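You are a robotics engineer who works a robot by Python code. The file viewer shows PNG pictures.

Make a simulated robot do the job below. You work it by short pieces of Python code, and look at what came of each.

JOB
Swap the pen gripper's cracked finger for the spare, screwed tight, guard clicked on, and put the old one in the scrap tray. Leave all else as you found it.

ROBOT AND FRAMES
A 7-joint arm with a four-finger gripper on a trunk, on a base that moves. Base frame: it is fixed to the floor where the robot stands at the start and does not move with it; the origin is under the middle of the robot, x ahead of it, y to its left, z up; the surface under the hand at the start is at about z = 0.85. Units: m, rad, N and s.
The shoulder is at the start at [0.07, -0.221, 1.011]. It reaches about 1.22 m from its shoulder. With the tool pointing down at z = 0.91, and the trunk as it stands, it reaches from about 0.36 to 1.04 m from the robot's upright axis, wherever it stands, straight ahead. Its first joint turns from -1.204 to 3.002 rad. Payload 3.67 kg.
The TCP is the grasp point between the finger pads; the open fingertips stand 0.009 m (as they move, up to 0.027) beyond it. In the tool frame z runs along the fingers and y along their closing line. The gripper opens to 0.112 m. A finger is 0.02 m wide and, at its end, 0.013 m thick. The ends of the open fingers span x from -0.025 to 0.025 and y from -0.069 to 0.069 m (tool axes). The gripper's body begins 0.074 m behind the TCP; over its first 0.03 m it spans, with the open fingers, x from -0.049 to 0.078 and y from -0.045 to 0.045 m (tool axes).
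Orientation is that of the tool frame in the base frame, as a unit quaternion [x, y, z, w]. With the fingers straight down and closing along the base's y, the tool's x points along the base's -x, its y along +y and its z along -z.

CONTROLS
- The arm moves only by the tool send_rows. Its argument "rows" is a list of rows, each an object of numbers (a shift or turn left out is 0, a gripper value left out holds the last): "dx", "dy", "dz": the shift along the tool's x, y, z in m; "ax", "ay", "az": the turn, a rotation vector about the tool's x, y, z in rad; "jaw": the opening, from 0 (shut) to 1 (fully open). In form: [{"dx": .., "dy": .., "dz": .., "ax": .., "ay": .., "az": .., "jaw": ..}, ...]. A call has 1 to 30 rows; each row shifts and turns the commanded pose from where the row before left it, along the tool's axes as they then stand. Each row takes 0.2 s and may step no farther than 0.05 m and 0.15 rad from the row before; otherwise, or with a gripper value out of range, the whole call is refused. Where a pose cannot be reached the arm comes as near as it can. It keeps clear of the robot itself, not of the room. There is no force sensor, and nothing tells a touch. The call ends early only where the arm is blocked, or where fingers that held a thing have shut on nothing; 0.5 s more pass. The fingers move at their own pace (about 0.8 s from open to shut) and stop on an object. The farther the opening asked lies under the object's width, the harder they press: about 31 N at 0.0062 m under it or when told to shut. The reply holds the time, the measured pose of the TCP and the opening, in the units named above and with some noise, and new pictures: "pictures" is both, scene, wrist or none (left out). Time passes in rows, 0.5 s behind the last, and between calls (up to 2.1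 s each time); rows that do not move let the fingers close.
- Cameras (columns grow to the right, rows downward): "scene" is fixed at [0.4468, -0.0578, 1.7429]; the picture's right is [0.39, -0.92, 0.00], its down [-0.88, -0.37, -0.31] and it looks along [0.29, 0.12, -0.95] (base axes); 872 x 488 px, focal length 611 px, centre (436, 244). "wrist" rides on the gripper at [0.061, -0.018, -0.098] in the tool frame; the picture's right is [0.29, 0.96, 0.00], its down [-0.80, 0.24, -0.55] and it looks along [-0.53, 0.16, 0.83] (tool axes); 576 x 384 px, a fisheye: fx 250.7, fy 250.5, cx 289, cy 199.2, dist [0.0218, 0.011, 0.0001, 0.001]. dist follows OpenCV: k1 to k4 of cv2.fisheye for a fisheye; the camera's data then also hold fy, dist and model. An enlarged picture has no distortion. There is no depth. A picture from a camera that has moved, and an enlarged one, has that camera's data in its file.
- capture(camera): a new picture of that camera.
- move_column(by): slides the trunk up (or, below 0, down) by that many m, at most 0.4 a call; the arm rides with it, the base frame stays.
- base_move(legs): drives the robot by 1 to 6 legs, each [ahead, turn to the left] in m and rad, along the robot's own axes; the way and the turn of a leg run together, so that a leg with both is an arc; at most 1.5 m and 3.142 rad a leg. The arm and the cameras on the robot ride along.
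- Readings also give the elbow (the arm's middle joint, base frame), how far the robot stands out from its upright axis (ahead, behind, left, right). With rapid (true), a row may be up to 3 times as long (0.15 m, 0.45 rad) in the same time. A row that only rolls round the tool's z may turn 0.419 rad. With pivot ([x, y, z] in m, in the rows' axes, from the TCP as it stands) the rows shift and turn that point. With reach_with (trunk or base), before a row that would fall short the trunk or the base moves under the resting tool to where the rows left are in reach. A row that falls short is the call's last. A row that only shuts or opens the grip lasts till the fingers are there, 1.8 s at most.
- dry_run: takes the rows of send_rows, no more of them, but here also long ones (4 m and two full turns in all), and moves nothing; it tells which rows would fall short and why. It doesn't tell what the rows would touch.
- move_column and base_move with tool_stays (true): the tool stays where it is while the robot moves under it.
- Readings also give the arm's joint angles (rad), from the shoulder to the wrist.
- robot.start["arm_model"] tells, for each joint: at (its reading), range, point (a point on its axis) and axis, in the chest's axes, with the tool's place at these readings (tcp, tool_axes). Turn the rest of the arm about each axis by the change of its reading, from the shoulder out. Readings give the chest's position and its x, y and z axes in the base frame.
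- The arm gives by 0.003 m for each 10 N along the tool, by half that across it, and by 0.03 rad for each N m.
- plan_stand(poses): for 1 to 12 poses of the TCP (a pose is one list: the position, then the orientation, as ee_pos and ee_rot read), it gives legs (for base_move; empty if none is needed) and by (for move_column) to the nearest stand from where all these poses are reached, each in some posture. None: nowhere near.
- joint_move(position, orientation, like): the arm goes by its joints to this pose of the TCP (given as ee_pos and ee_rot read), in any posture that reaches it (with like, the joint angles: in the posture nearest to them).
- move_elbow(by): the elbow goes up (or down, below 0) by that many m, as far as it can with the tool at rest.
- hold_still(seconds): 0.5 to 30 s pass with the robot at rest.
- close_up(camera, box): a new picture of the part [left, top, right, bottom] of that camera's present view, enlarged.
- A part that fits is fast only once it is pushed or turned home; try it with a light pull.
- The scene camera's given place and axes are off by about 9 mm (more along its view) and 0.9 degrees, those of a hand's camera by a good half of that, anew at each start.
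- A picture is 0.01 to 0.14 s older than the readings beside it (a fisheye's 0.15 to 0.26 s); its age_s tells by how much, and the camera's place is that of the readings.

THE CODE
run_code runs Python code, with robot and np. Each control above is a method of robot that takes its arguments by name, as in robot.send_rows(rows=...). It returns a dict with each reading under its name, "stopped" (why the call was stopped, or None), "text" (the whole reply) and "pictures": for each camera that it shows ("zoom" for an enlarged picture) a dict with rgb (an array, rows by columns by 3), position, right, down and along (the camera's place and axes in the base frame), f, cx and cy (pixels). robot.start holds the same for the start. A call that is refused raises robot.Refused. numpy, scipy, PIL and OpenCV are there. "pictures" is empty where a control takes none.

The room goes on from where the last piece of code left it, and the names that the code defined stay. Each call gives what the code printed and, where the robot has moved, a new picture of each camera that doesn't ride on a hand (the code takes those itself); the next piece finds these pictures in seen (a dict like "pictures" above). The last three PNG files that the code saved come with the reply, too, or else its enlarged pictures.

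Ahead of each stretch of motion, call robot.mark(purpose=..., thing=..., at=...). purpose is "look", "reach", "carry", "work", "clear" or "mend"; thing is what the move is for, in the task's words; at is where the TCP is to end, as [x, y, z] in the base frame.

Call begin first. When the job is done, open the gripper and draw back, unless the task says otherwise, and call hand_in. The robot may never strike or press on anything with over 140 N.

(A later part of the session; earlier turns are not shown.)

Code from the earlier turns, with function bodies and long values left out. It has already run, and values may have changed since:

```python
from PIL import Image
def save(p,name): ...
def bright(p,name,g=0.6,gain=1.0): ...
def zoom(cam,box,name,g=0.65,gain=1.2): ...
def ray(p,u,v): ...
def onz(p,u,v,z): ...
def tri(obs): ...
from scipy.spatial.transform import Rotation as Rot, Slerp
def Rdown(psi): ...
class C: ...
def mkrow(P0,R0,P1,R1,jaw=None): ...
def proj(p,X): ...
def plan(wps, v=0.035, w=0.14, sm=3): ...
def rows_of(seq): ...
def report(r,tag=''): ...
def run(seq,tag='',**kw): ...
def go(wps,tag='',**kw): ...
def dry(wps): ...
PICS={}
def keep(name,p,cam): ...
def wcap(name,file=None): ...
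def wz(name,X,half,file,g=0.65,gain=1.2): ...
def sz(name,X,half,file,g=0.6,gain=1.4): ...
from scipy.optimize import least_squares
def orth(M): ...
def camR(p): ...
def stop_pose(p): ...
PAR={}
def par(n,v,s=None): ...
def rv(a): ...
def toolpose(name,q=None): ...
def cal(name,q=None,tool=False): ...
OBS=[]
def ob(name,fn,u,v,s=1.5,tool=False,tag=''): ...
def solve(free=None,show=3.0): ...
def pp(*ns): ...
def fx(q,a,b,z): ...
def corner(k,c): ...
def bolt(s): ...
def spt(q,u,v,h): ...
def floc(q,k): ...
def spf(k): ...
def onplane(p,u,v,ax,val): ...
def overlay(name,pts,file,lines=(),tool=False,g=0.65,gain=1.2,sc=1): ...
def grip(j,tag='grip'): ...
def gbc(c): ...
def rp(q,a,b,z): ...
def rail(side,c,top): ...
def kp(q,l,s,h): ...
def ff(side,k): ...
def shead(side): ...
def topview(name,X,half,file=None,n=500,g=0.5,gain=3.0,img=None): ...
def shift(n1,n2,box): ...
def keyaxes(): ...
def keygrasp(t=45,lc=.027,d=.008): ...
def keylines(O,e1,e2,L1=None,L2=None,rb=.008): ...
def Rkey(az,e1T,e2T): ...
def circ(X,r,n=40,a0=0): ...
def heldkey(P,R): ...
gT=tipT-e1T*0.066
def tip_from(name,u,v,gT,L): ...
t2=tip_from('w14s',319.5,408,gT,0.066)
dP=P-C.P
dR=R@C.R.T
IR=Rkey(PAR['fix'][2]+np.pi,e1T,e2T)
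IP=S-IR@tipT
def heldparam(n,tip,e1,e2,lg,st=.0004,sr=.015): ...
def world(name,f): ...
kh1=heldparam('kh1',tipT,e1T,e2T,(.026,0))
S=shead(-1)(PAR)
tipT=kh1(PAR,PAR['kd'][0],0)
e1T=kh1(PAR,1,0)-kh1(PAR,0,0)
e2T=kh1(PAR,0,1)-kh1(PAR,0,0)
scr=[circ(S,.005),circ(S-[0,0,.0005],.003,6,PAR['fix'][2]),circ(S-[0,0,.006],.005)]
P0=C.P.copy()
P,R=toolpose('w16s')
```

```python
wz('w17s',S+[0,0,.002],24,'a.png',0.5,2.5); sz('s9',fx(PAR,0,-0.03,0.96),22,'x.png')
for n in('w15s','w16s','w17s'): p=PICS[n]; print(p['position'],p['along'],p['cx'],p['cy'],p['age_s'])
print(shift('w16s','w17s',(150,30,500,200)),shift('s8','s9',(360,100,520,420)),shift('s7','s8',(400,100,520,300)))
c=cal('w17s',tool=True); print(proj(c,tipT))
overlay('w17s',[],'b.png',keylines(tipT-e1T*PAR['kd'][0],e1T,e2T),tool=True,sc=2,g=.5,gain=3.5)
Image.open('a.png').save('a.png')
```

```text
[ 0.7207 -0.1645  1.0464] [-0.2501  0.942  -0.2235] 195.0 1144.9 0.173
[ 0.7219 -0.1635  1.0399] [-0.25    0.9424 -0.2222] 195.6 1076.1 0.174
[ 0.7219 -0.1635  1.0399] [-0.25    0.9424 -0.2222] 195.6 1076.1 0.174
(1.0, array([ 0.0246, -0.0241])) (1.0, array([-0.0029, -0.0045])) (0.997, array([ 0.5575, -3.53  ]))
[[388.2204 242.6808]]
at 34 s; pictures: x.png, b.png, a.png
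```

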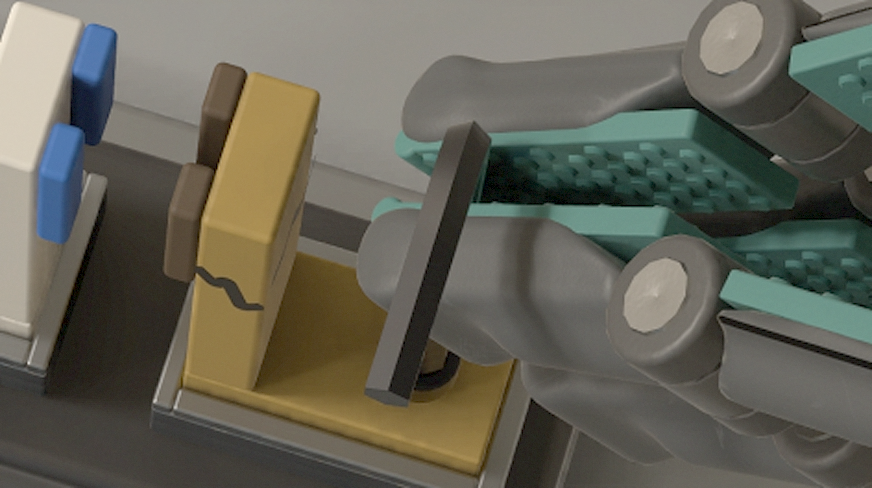

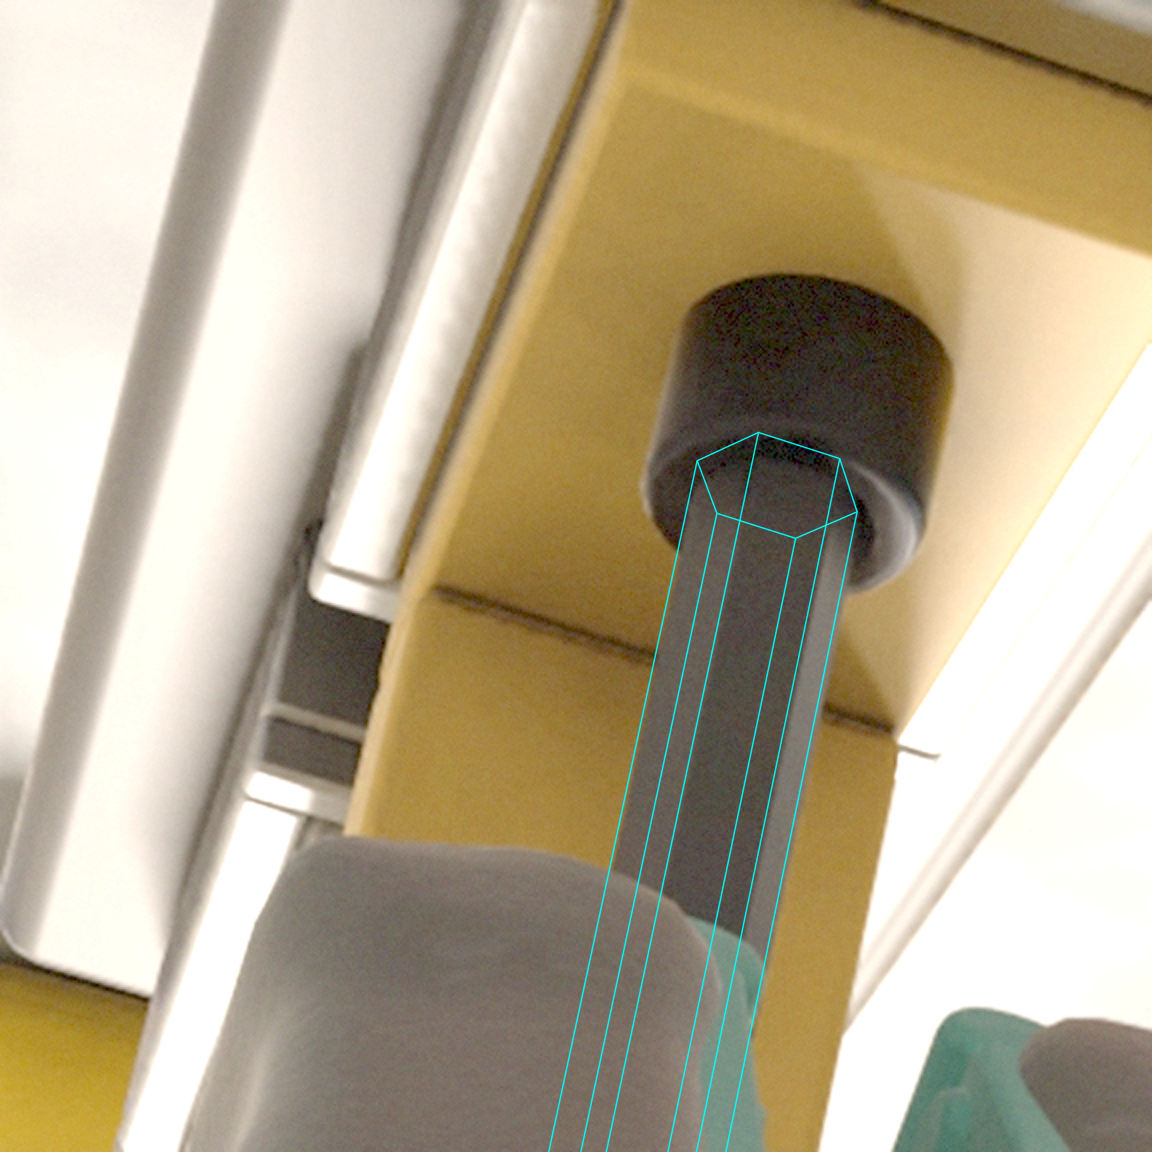

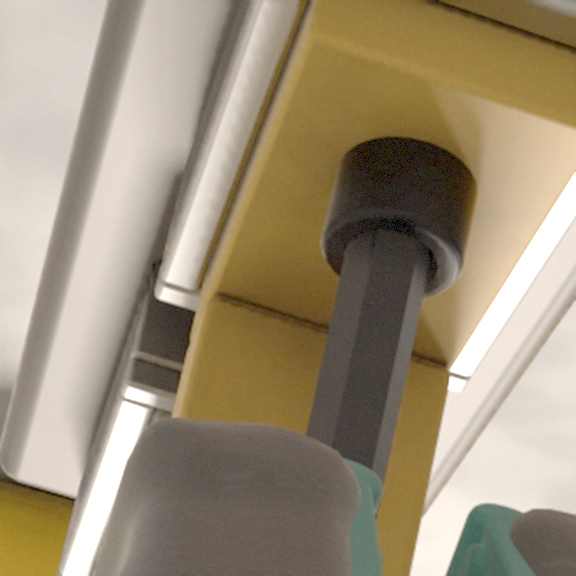

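```python
P0=C.P.copy()
robot.mark(purpose='work',thing='hex key into the screw',at=(P0+[-.0003,-.0002,-.004]).tolist())
run([(P0+[-.0002,-.0001,-.0013],C.R,C.jaw),(P0+[-.0003,-.0002,-.0027],C.R,C.jaw),(P0+[-.0003,-.0002,-.004],C.R,C.jaw)])
wz('w18s',S+[0,0,.002],24,'a.png',0.5,2.5); sz('s10',fx(PAR,0,-0.03,0.96),22,'c.png')
P,R=toolpose('w18s'); print((P+R@tipT-S)*1e3)
print(proj(cal('w18s'),[S,P+R@tipT]),PICS['w18s']['f'])
overlay('w18s',[],'b.png',keylines(tipT-e1T*PAR['kd'][0],e1T,e2T),tool=True,sc=1,g=.5,gain=3.5)
```

```text
t 35.1 pos [ 0.6939 -0.053   1.0119] err mm [1.  0.  3.1] rot mrad [11. -0. -0.] gap 0.0063 q [2.082, 0.831, 1.222, 1.861, -0.649, -0.955, -0.918] 
[ 0.8674  0.8697 -3.1068]
[[386.8749 261.0278]
 [379.1204 222.9808]] 2148.7
at 35 s; pictures: scene, a.png, c.png, b.png
```

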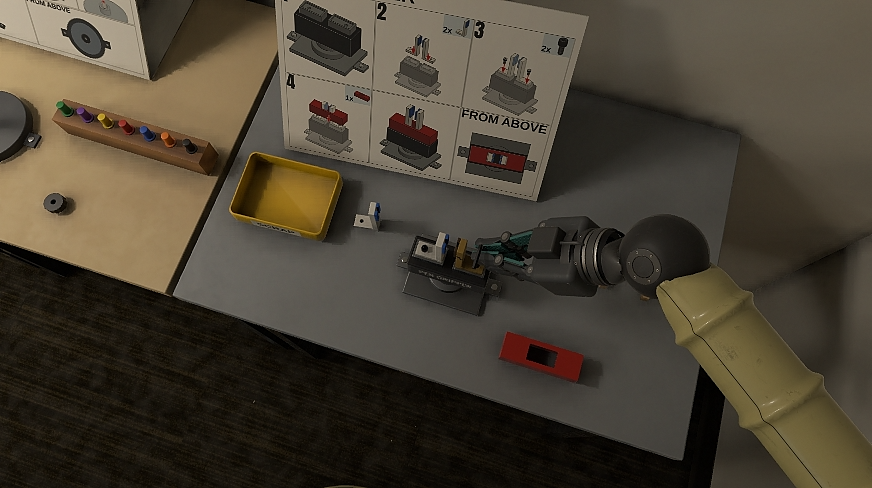

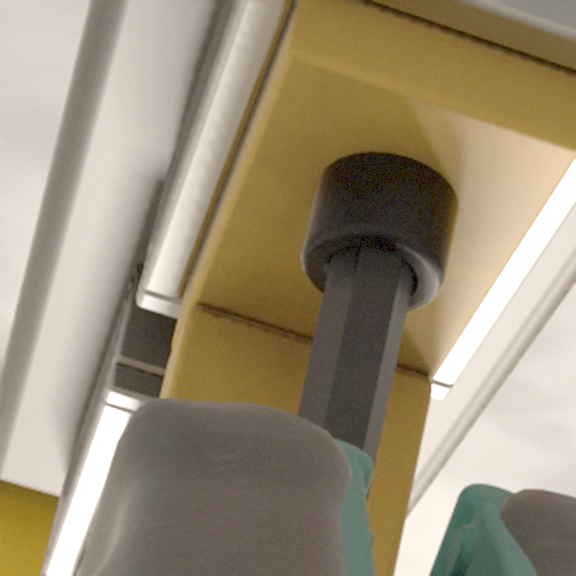

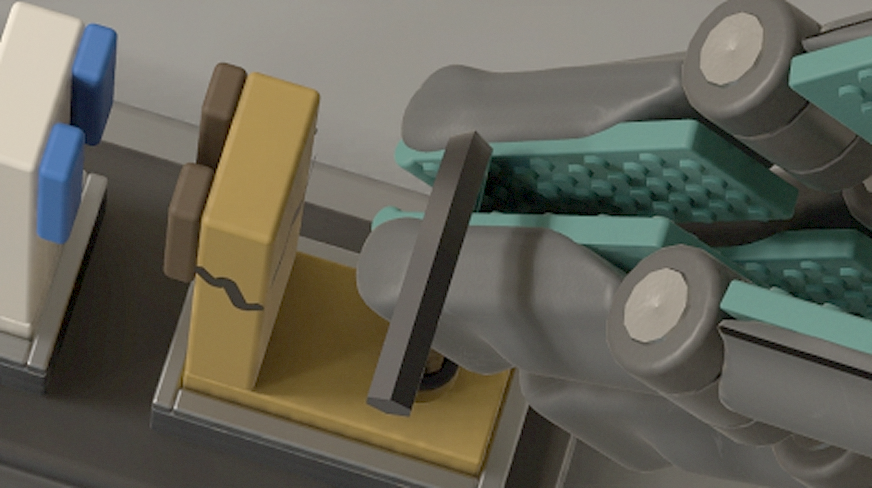

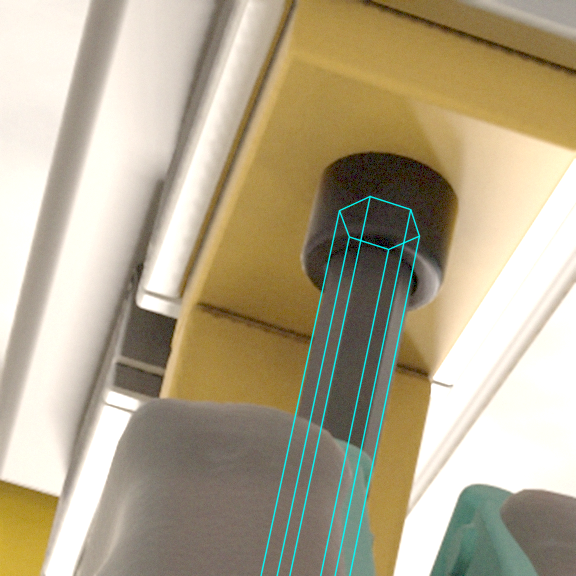

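```python
INS_P,INS_R=C.P.copy(),C.R.copy()
robot.mark(purpose='clear',thing='hex key',at=C.P.tolist())
grip(0.2)
keep('w19s',zoom('wrist',[275,70,355,150],'a.png',0.5,2.5),'wrist'); sz('s11',fx(PAR,0,-0.03,0.96),22,'c.png'); wcap('w19','b.png')
```

```text
grip t 35.8 pos [ 0.6935 -0.0536  1.0108] err mm [ 0.6 -0.6  2. ] rot mrad [-0.  5. -4.] gap 0.022 q [2.086, 0.827, 1.216, 1.861, -0.653, -0.96, -0.911]
at 36 s; pictures: scene, a.png, c.png, b.png
```

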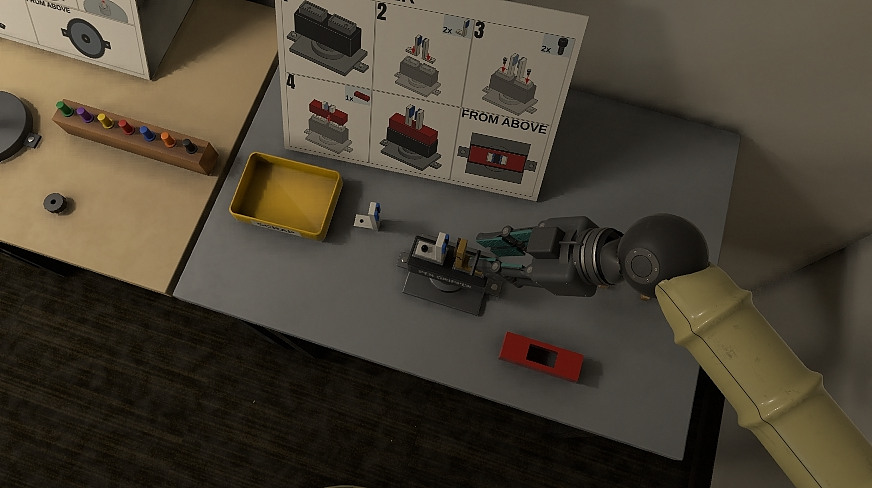

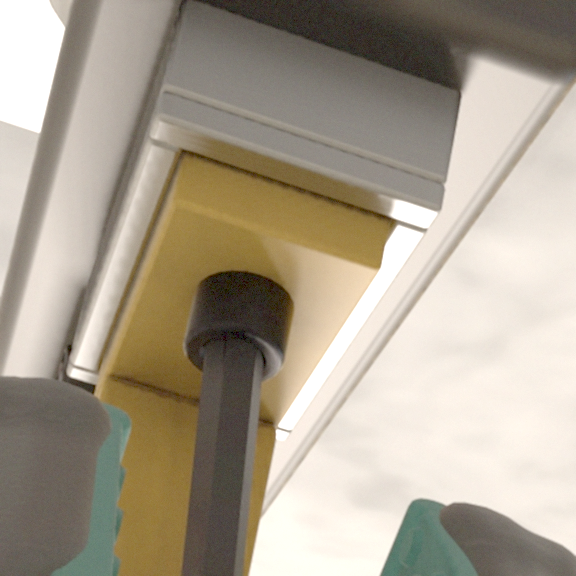

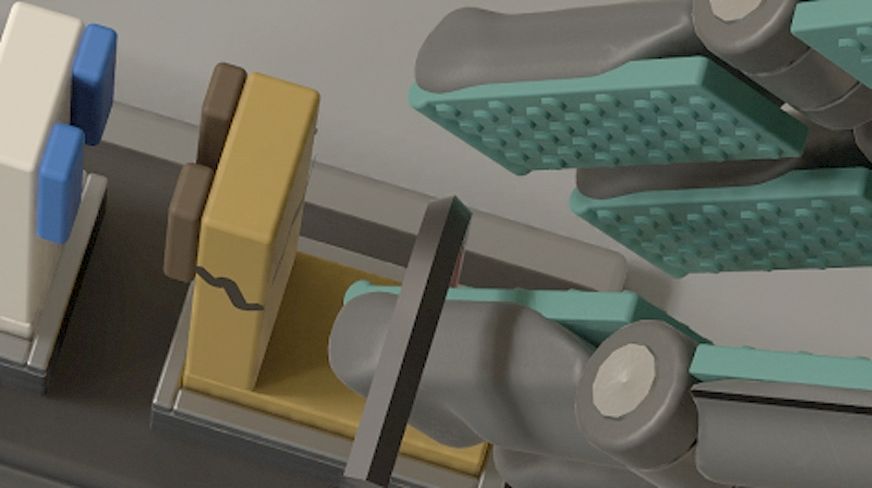

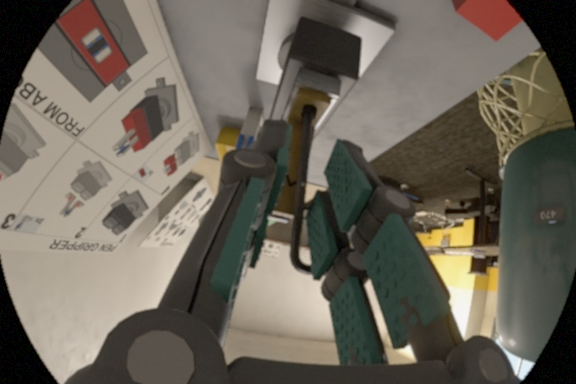

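```python
keep('w20k',zoom('wrist',[210,95,400,285],'a.png',0.55,1.6),'wrist'); sz('s12',fx(PAR,0,-0.03,0.96),22,'x.png'); print(shift('s11','s12',(400,180,490,280)))
keep('w20t',zoom('wrist',[265,190,350,275],'b.png',0.55,1.6),'wrist')
sz('s13',fx(PAR,-0.015,-0.038,1.02),30,'c.png')
```

```text
(1.0, array([ 0.0071, -0.0237]))
at 36 s; pictures: x.png, b.png, c.png
```

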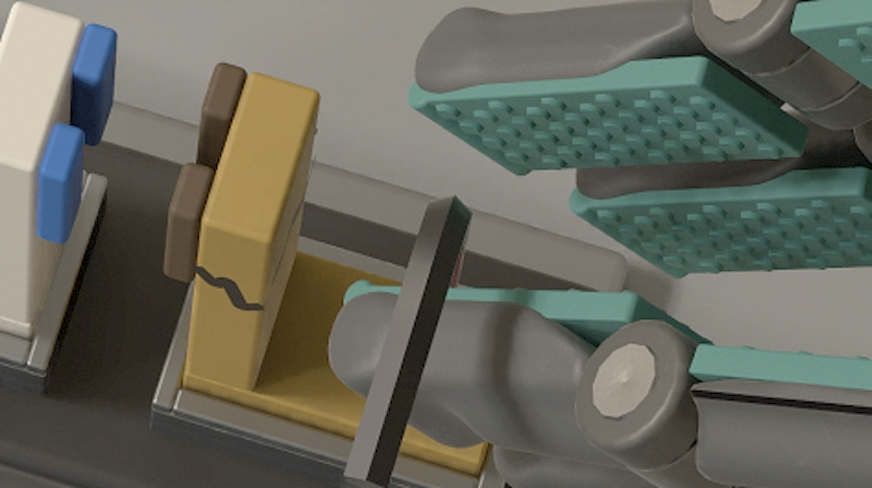

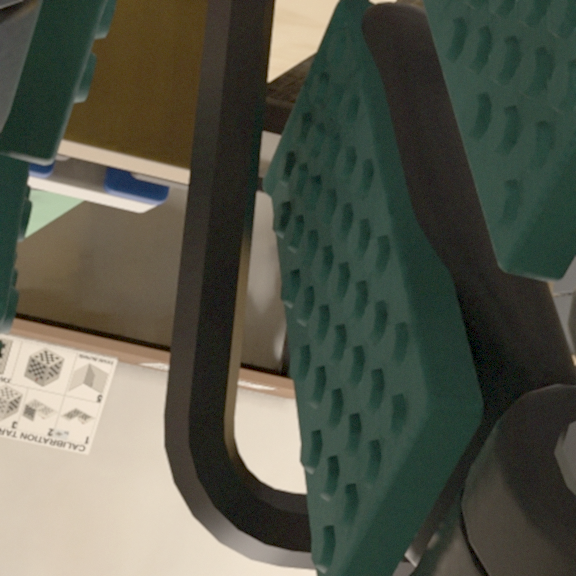

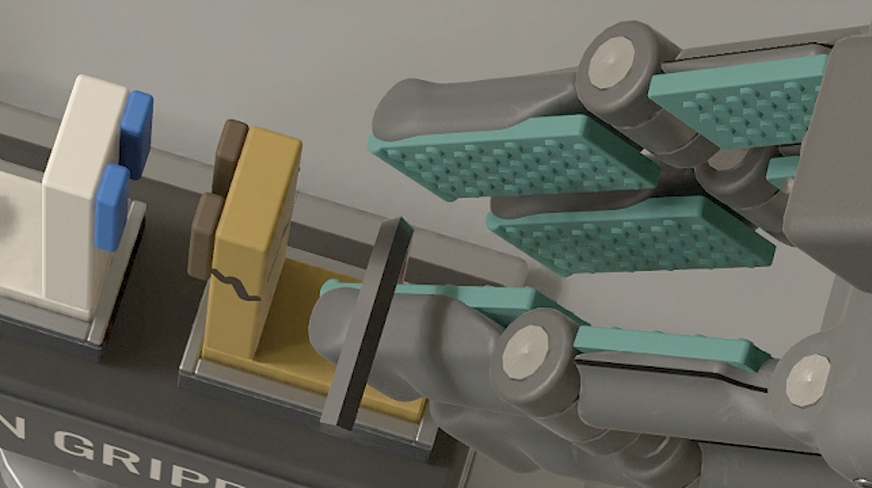

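```python
def standkey(x,S):
    # x: lean x, lean y, azimuth, tip z offset, tip dx, dy
    up=np.array([x[0],x[1],1.]); up/=np.linalg.norm(up); e2=np.array([np.cos(x[2]),np.sin(x[2]),0]); e2-=up*(up@e2); e2/=np.linalg.norm(e2)
    tip=S+[x[4],x[5],x[3]]; return tip+up*PAR['kd'][0],-up,e2
def keyres(O,e1,e2,obs,cams):
    r=[]
    for n,k,u,v in obs:
        c=cams[n]; uv=np.array([u,v],float)
        if k=='end': r+=list((proj(c,O+e2*PAR['kd'][1])[0]-uv)/2)
        elif k=='tip': r+=list((proj(c,O+e1*PAR['kd'][0])[0]-uv)/2)
        else:
            a,b=proj(c,[O,O+(e1 if k=='long' else e2)*.02]); d=(b-a)/np.linalg.norm(b-a); w=uv-a; r.append((d[0]*w[1]-d[1]*w[0])/2)
    return r
def fitstand(obs,S,az,dz=-.004,sz_=.0007):
    cams={o[0]:cal(o[0]) for o in obs}
    f=lambda x: np.array(keyres(*standkey(x,S),obs,cams)+[x[0]/.3,x[1]/.3,(x[3]-dz)/sz_,x[4]/.0002,x[5]/.0002])
    s=least_squares(f,[0,0,az,dz,0,0],x_scale=[.01,.01,.01,.001,.001,.001]); print('lean deg',np.degrees(s.x[:2]),'az',np.degrees(s.x[2]),'tip',s.x[3:]*1e3,'res',s.fun.round(1)); return standkey(s.x,S)
ob('w19s',shead(-1),234,355,s=1.5,tag='sh'); ob('w19s',ff(-1,'oF'),379,269,s=2,tag='oF'); ob('w19s',ff(-1,'oB'),174,203,s=2,tag='oB')
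solve(['stop%d'%PICS['w19s']['log']])
O,e1,e2=fitstand([('w19s','long',215,560),('w20t','long',237,30),('w20t','long',209,300),('w20t','short',300,527),('s13','end',336,421),('s13','short',389,255)],S,np.pi+.1)
P,R=toolpose('w20t'); print(O,[R.T@(O+e1*l-P) for l in(.017,.035)])
overlay('w20t',[],'a.png',keylines(O,e1,e2),gain=1.6); overlay('s13',[],'b.png',keylines(O,e1,e2))
TOP=np.array([S[0],S[1],O[2]+0.014])
base=[(C.P-C.R[:,2]*.035,None),(TOP+[0,0,.03],Rdown(185.7))]
for ps in (185.7,):
    rows=[];P_,R_=C.P,C.R
    for p_,r_ in base+[(TOP,None)]:
        r_=R_ if r_ is None else r_; rows.append(mkrow(P_,R_,p_,r_)); P_,R_=p_,r_
    for tot in(-180,-200,-220,150,165,180):
        print(tot,robot.dry_run(rows=rows+[{'az':float(np.radians(tot)/10)}]*10)['text'])
```

```text
rms 0.7031337660661339
  big s1 guardFL [205. 150.] [-1.1948  5.4616]
lean deg [-4.936  -0.6552] az 184.675119193969 tip [-3.5355 -0.0576 -0.016 ] res [ 0.3 -0.3  0.7  0.1 -0.3  0.8  0.3 -0.3 -0.   0.7 -0.3 -0.1]
[ 0.683  -0.0272  1.036 ] [array([-0.0274,  0.0066,  0.0125]), array([-0.015 ,  0.0051,  0.0254])]
-180 every row is in reach
-200 every row is in reach
-220 every row is in reach
150 every row is in reach
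165 every row is in reach
180 would fall short: row 13 (row 13: the arm would meet the robot's body; short by 0.0 m and 0.14 rad; another posture of the arm reaches the last pose; with reach_with the robot looks for a place from which the rows are in reach)
at 36 s; pictures: scene, a.png, b.png
```

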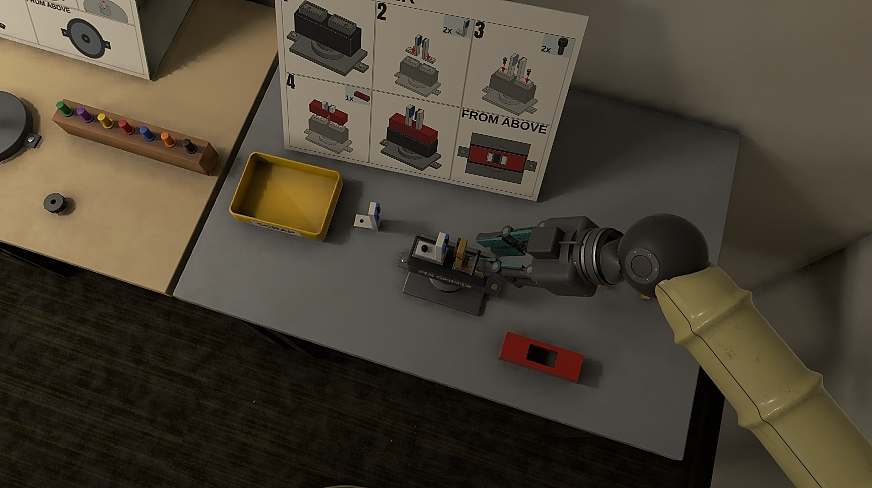

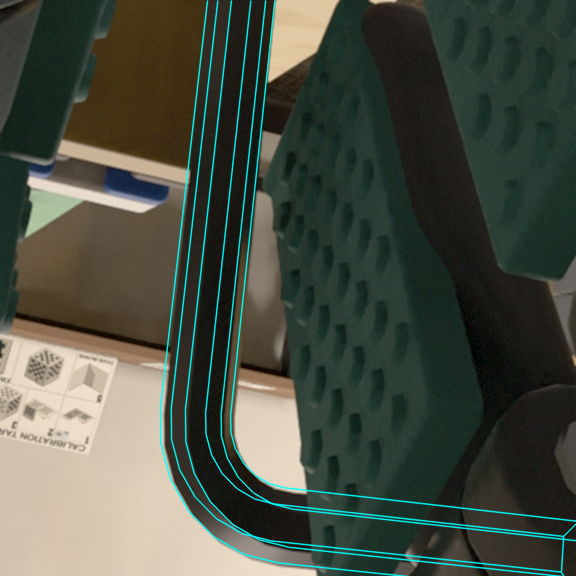

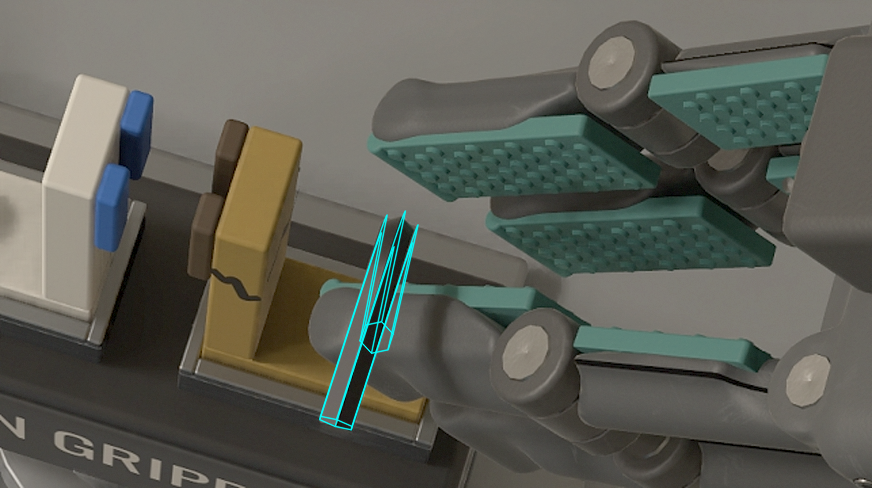

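```python
def tipz(gap): return .027-.056+np.sqrt(.056**2-(gap/2-.0145)**2)
def boxes(gap):
    t=tipz(gap); h=gap/2; B=[]
    for x0,x1 in((.005,.025),(-.025,-.005)):
        for s in(1,-1):
            ys=sorted([s*h,s*(h+.013)]); B.append(([x0,ys[0],t-.04],[x1,ys[1],t]))
            ys=sorted([s*h,s*(h+.021)]); B.append(([x0-.002,ys[0],-.074],[x1+.002,ys[1],t-.04]))
    B.append(([-.049,-.045,-.16],[.078,.045,-.074])); return [(np.array(a),np.array(b)) for a,b in B]
def clear(P,R,gap,pts):
    q=(pts-P)@R; return min(np.linalg.norm(np.maximum(0,np.maximum(a-q,q-b)),axis=1).min() for a,b in boxes(gap))
def keypts(O,e1,e2): return np.array([O+e1*l for l in np.linspace(0,.092,40)]+[O+e2*s for s in np.linspace(0,.033,15)])
def fingerpts(side): return np.array([fx(PAR,a,side*b,z) for a in(-.01,-.005,0,.005,.01) for b in(.0065,.01,.019) for z in np.linspace(.942,1.006,20)])
def chk(seq,*clouds):
    for c in clouds: print(np.array([clear(P,R,max(j*.112,.005),c)*1e3 for P,R,j in seq]).round(0))
def topgrasp(O,e1,e2,zs=.015,xs=0.0):
    R=np.column_stack([e2,np.cross(e1,e2),e1]); return O-R@np.array([xs,0,zs]),R
TP,TR=topgrasp(O,e1,e2)
Pa=C.P-C.R[:,2]*.03
Rm=C.R@rv(Rot.from_matrix(C.R.T@TR).as_rotvec()*.45)
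seq=plan([(Pa,None,0.33,0.012),([0.692,-0.062,1.085],Rm,None),(TP-e1*.032,TR,0.25)])
chk(seq,keypts(O,e1,e2),fingerpts(-1))
robot.mark(purpose='clear',thing='hex key',at=Pa.tolist())
run([(C.P,C.R,0.30)])
sz('s14',fx(PAR,-0.015,-0.038,1.02),30,'c.png'); sh=shift('s13','s14',(365,210,420,275)); print(sh)
if np.abs(sh[1]).max()<3:
    robot.mark(purpose='reach',thing='hex key, short arm',at=TP.tolist())
    go([(Pa,None,0.30,0.012),([0.692,-0.062,1.085],Rm,None),(TP-e1*.032,TR,0.25)])
    wcap('w21','a.png'); wz('w21k',O+e1*.02+e2*.008,70,'b.png',0.55,1.6)
```

```text
[ 7.  8. 11.  9.  7.  9. 13. 18. 23. 25. 25. 22. 21. 20. 20. 21. 23. 24.]
[12. 18. 28. 36. 41. 45. 49. 54. 59. 61. 61. 58. 56. 54. 52. 51. 50. 50.]
 t 36.3 pos [ 0.6938 -0.0539  1.0104] err mm [ 0.9 -0.9  1.6] rot mrad [-0.  5. -4.] gap 0.0341 q [2.086, 0.827, 1.216, 1.861, -0.651, -0.96, -0.913] 
(0.999, array([-0.0919,  0.0842]))
 t 40.4 pos [ 0.68   -0.0297  1.0839] err mm [ 1.  -2.   1.1] rot mrad [ 0. -2. -3.] gap 0.0279 q [2.648, 0.309, 0.738, 1.782, -0.646, -1.154, 0.77]
at 40 s; pictures: scene, c.png, a.png, b.png
```

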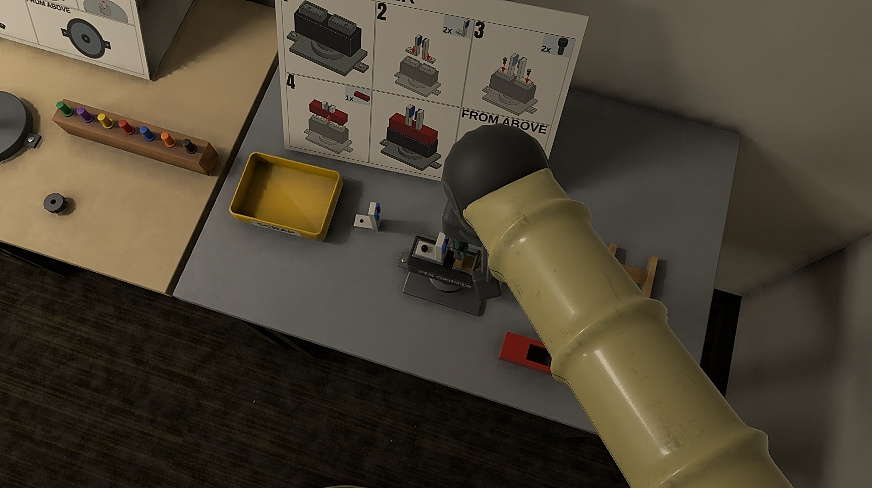

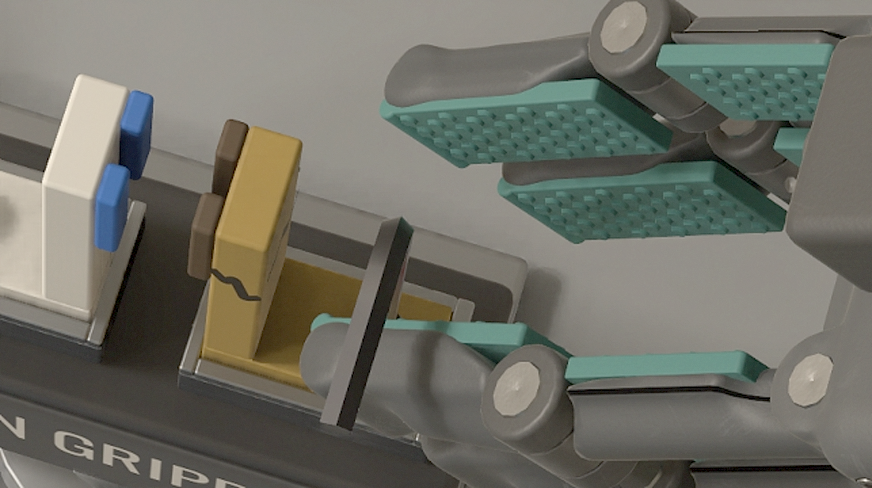

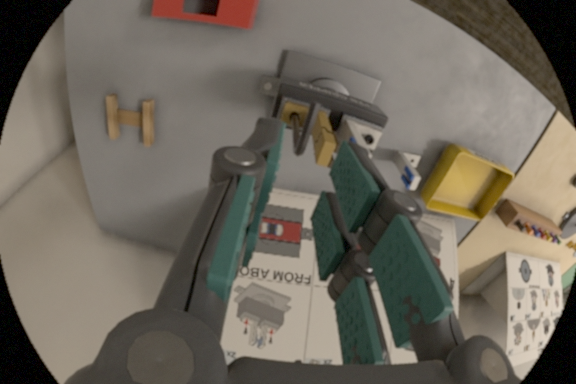

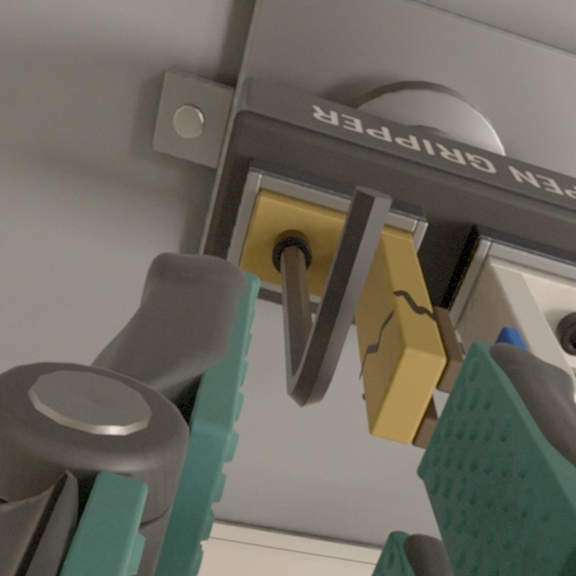

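```python
ob('w21k',bolt(-1),189,121,s=1); ob('w21k',shead(-1),292,255,s=1.5,tag='sh')
for k,uv in dict(toF=(406,347),toB=(369,434),tiF=(447,359),tiB=(409,444),oF=(260,199)).items(): ob('w21k',ff(-1,k),*uv,s=2,tag=k)
solve(); S=shead(-1)(PAR); print(S); pp('wt','wr')
O,e1,e2=fitstand([('w19s','long',215,560),('w20t','long',237,30),('w20t','long',209,300),('w20t','short',300,527),('s13','end',336,421),('s13','short',389,255),('w21k','end',372,193),('w21k','short',332,320),('w21k','long',296,310)],S,np.pi+.1)
P,R=toolpose('w21k'); dP=P-C.P; print(dP)
overlay('w21k',[],'a.png',keylines(O,e1,e2),gain=1.6)
TP,TR=topgrasp(O,e1,e2)
robot.mark(purpose='reach',thing='hex key, short arm',at=TP.tolist())
go([(TP-dP,TR,0.16,0.012)],sm=2)
wz('w22k',O+e1*.02+e2*.008,70,'b.png',0.55,1.6)
overlay('w22k',[],'c.png',keylines(O,e1,e2),gain=1.6)
P,R=toolpose('w22k'); print(R.T@(O-P),R.T@(S-P))
```

```text
rms 0.7025824038601294
  big s1 guardFL [205. 150.] [-1.1739  5.4538]
  big wa guardFL [252. 332.] [-4.5188 -0.3081]
[ 0.691  -0.0266  0.9483]
wt [-0.0039 -0.0036  0.0117] +- [0.0003 0.0002 0.0005]
wr [ 0.0027 -0.0045  0.0077] +- [0.0009 0.0011 0.0012]
lean deg [-5.1239 -0.5719] az 185.24507391302066 tip [-3.5648  0.0237 -0.0062] res [ 0.3 -0.7 -0.1  0.2  0.3  1.3  0.   0.1  1.7 -0.1 -0.3 -0.3 -0.   0.6  0.1 -0. ]
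[ 0.0003 -0.      0.0007]
 t 42.0 pos [ 0.6811 -0.0283  1.0519] err mm [-0.1 -0.7  1.1] rot mrad [ 0.  4. -3.] gap 0.0169 q [2.627, 0.298, 0.717, 1.812, -0.663, -1.1, 0.771] 
[-0.0001  0.0008  0.0154] [-0.0006  0.0009  0.1041]
at 42 s; pictures: scene, a.png, b.png, c.png
```

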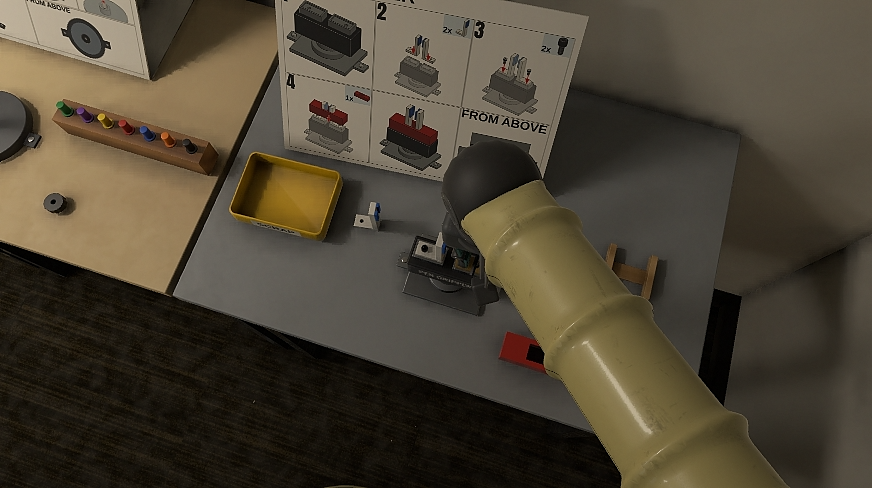

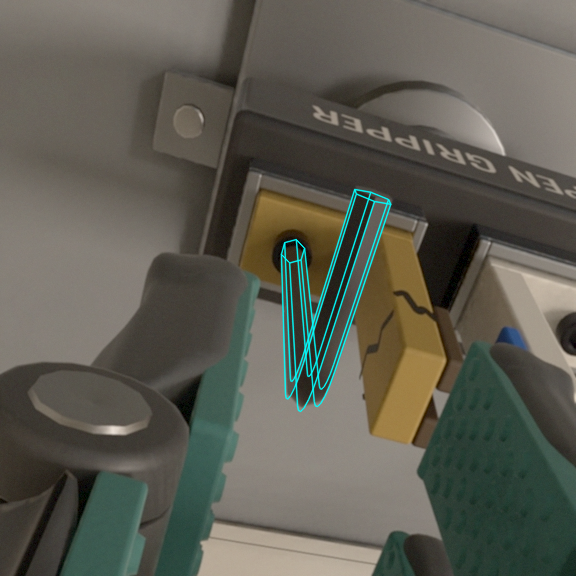

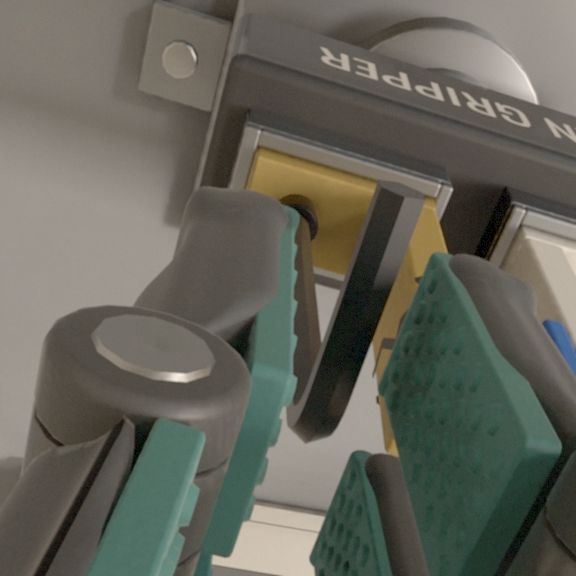

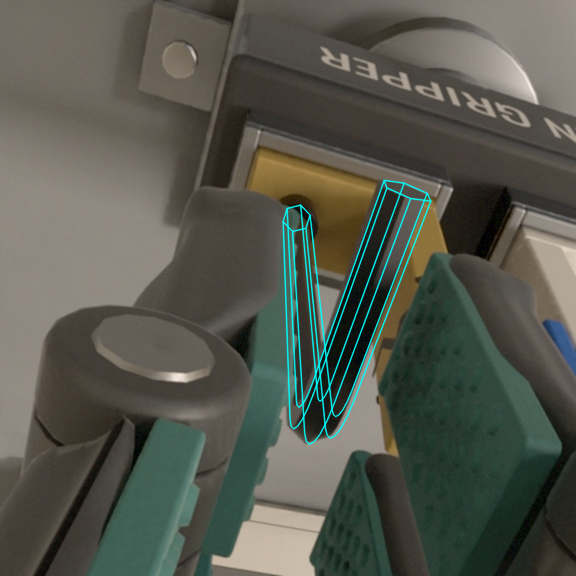

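```python
grip(0.0)
AX=np.array([S[0]-.0003,S[1]+.0004,S[2]+.103])
def hold_pose(psi,lean=0.0,dz=0.0):
    R=Rdown(psi)@rv([0,-np.radians(lean),0]); return AX+[0,0,dz-.107]-R[:,2]*.107,R
print(hold_pose(185.2,5.1)[0],C.P)
KB=[255,70,375,190]
keep('w23',zoom('wrist',KB,'a.png',0.55,1.6),'wrist')
robot.mark(purpose='work',thing='screw of the cracked finger',at=AX.tolist())
run([(*hold_pose(185.2,3.4),0.),(*hold_pose(185.2,1.7),0.),(*hold_pose(187,0),0.)]+[(*hold_pose(p),0.) for p in(191,195,200)])
keep('w24',zoom('wrist',KB,'b.png',0.55,1.6),'wrist'); sz('s15',fx(PAR,0,-0.038,0.98),30,'c.png')
```

```text
grip t 42.5 pos [ 0.6813 -0.0284  1.0517] err mm [ 0.1 -0.8  0.9] rot mrad [ 0.  4. -3.] gap 0.0049 q [2.627, 0.298, 0.716, 1.812, -0.663, -1.1, 0.771] 
[ 0.6813 -0.027   1.0509] [ 0.6812 -0.0276  1.0508]
 t 44.1 pos [ 0.6927 -0.0255  1.0529] err mm [2.  0.7 1.6] rot mrad [ 2.  2. -5.] gap 0.0049 q [2.543, 0.321, 0.784, 1.737, -0.668, -1.223, 0.518]
at 44 s; pictures: scene, a.png, b.png, c.png
```

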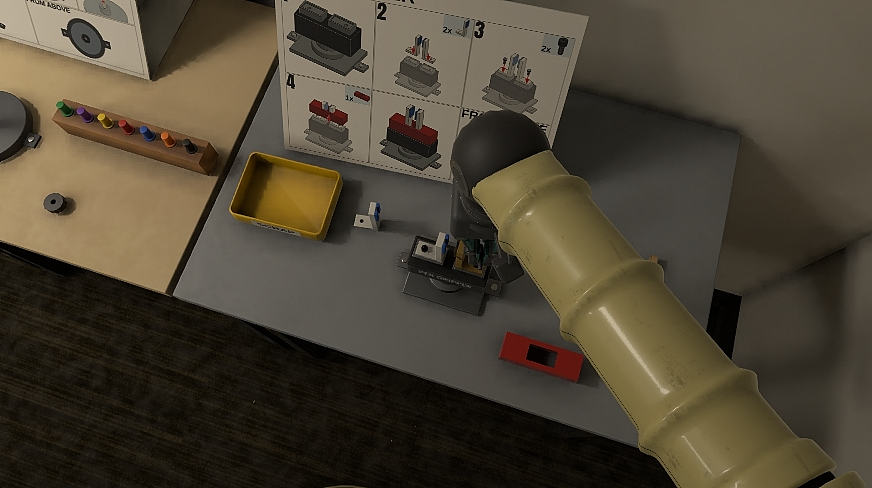

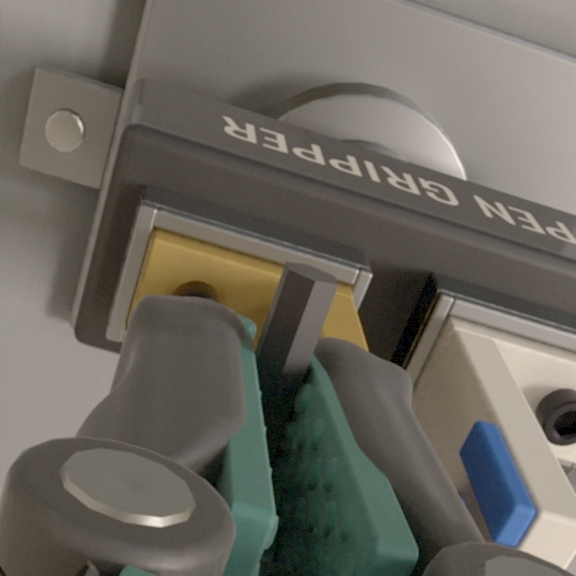

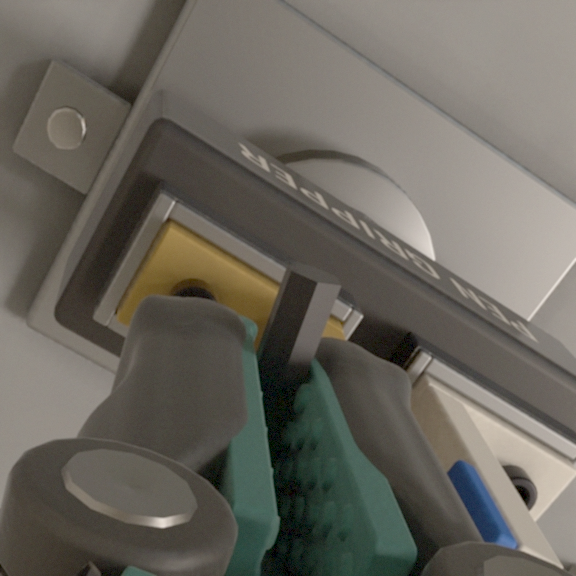

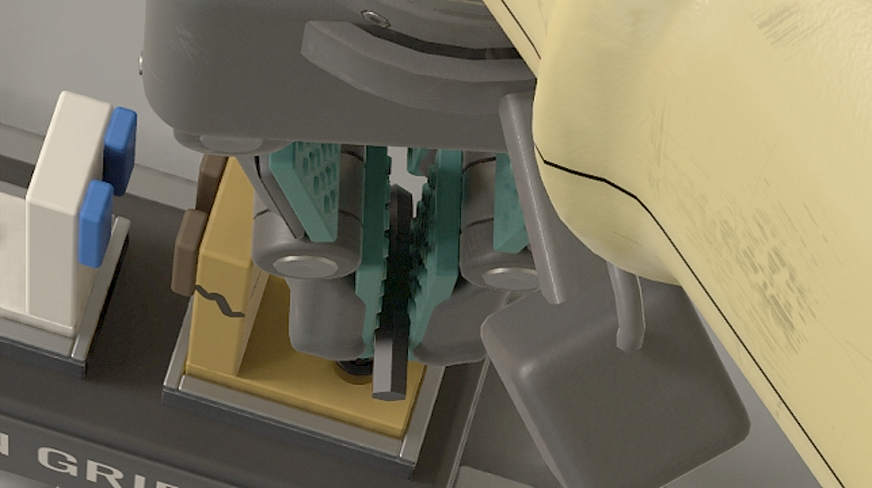

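```python
AX+=[-.0006,0,-.0005]
run([(*hold_pose(p),0.) for p in(204,208,212)])
keep('w25',zoom('wrist',KB,'a.png',0.55,1.6),'wrist'); print(shift('w24','w25',(275,255,345,320)))
sz('s16',fx(PAR,0,-0.038,0.96),16,'c.png',.5,2.5)
```

```text
t 45.1 pos [ 0.6901 -0.027   1.0529] err mm [-0.  -0.8  2.1] rot mrad [ 5. -3. -5.] gap 0.0049 q [2.515, 0.353, 0.831, 1.742, -0.716, -1.244, 0.346] 
(0.773, array([-0.8318,  0.661 ]))
at 45 s; pictures: scene, a.png, c.png
```

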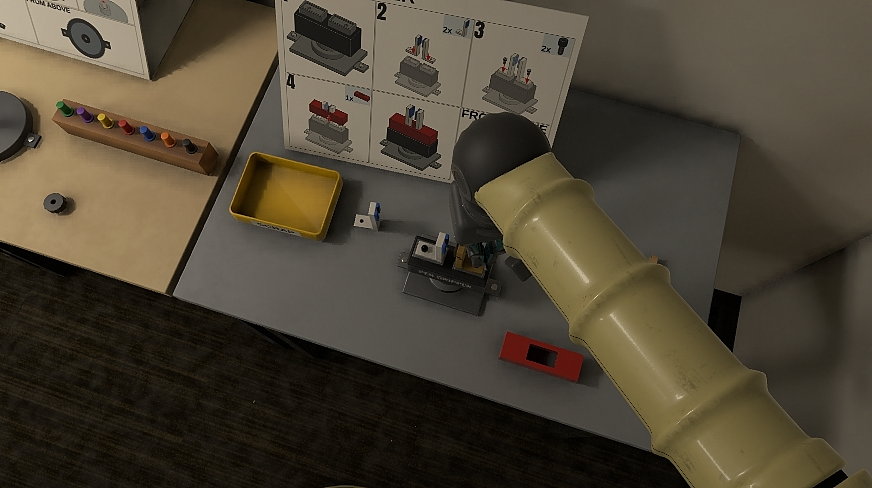

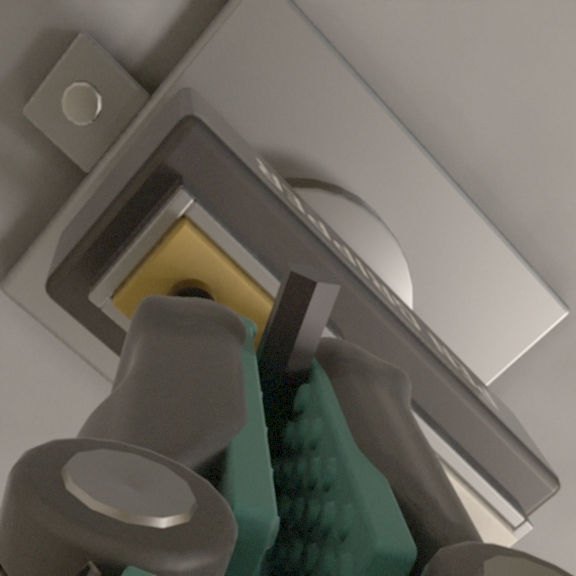

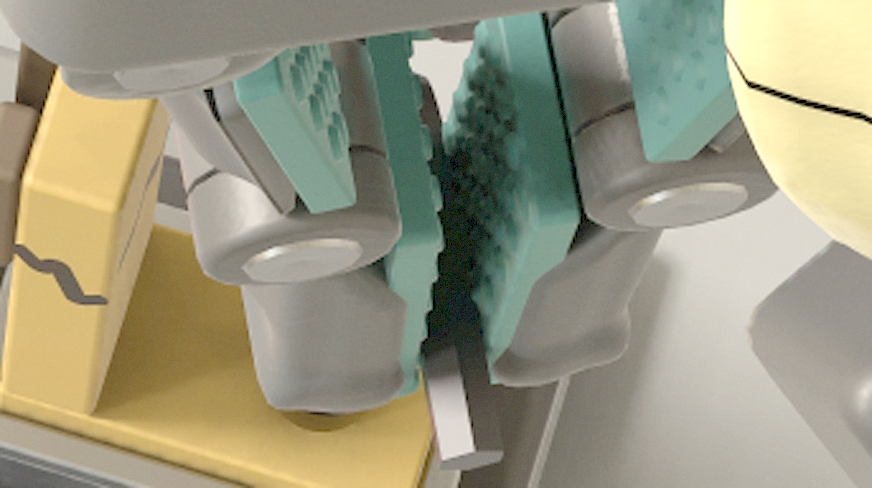

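```python
def rollrows(d,n=None):
    n=n or int(np.ceil(abs(d)/30)); return [{'az':float(-np.radians(d)/n)}]*n
for e in(405,415,425,440):
    print(e,robot.dry_run(rows=rollrows(e-212)+rollrows(-360))['text'])
print(C.r['text'])
```

```text
405 every row is in reach
415 every row is in reach
425 every row is in reach
440 would fall short: row 8, 9 (row 8: joint 6, 7 at its end (1 is at the shoulder); short by 0.001 m and 0.209 rad; another posture of the arm reaches the last pose; with reach_with the robot looks for a place from which the rows are in reach)
time_s: 45.1
ee_pos: [0.6901, -0.027, 1.0529]
ee_rot: [-0.273, 0.962, 0.002, 0.002]
finger_gap: 0.0049
joint angles: [2.515, 0.353, 0.831, 1.742, -0.716, -1.244, 0.346]
elbow: [0.3826, -0.377, 1.4007]
joints allow a turn about the tool's z of: [3.316, -3.665]
trunk travel left (down, up): [-0.459, 0.381]
robot x, y, heading: [0.0033, 0.0006, 0.002]
stands out: [0.753, 0.28, 0.3, 0.467]
chest position: [-0.001, -0.0009, 1.01]
chest axes: [[1.0, 0.0, 0.0001], [0.0, 1.0, 0.0004], [-0.0001, -0.0004, 1.0]]
at 45 s; pictures: scene
```

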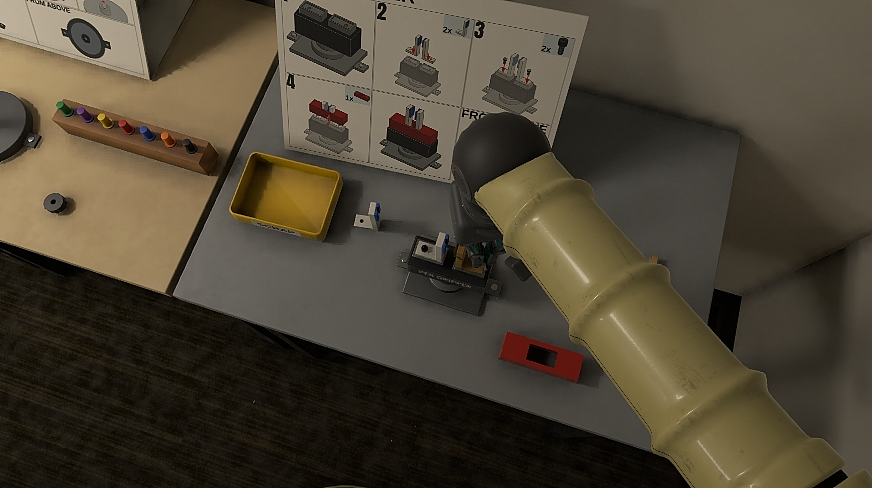

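```python
def ease(a,b,step):
    n=int(np.ceil(abs(b-a)/step)); s=[a]*2+list(np.linspace(a,b,n+1)[1:])+[b]*2
    return [float(np.mean(s[i:i+3])) for i in range(len(s)-2)]
robot.mark(purpose='work',thing='screw of the cracked finger',at=AX.tolist())
run([(C.P,Rdown(p),0.) for p in ease(212,395,17)])
keep('w26',zoom('wrist',KB,'a.png',0.55,1.6),'wrist')
print(C.r['elbow'],C.r['chest position'])
grip(0.3)
wz('w27s',S,26,'b.png',0.5,2.5);keep('w27',zoom('wrist',KB,'c.png',0.55,1.6),'wrist')
```

```text
t 48.1 pos [ 0.6917 -0.0264  1.0532] err mm [ 1.6 -0.2  2.4] rot mrad [-3.  1. -3.] gap 0.0049 q [2.121, 0.531, 1.375, 1.737, -1.093, -1.593, -2.585] 
[0.4734, -0.4511, 1.2498] [-0.0007, -0.0008, 1.01]
grip t 48.9 pos [ 0.6899 -0.0265  1.0522] err mm [-0.2 -0.3  1.4] rot mrad [-1.  2. -3.] gap 0.0338 q [2.121, 0.531, 1.375, 1.738, -1.091, -1.592, -2.585]
at 49 s; pictures: scene, a.png, b.png, c.png
```

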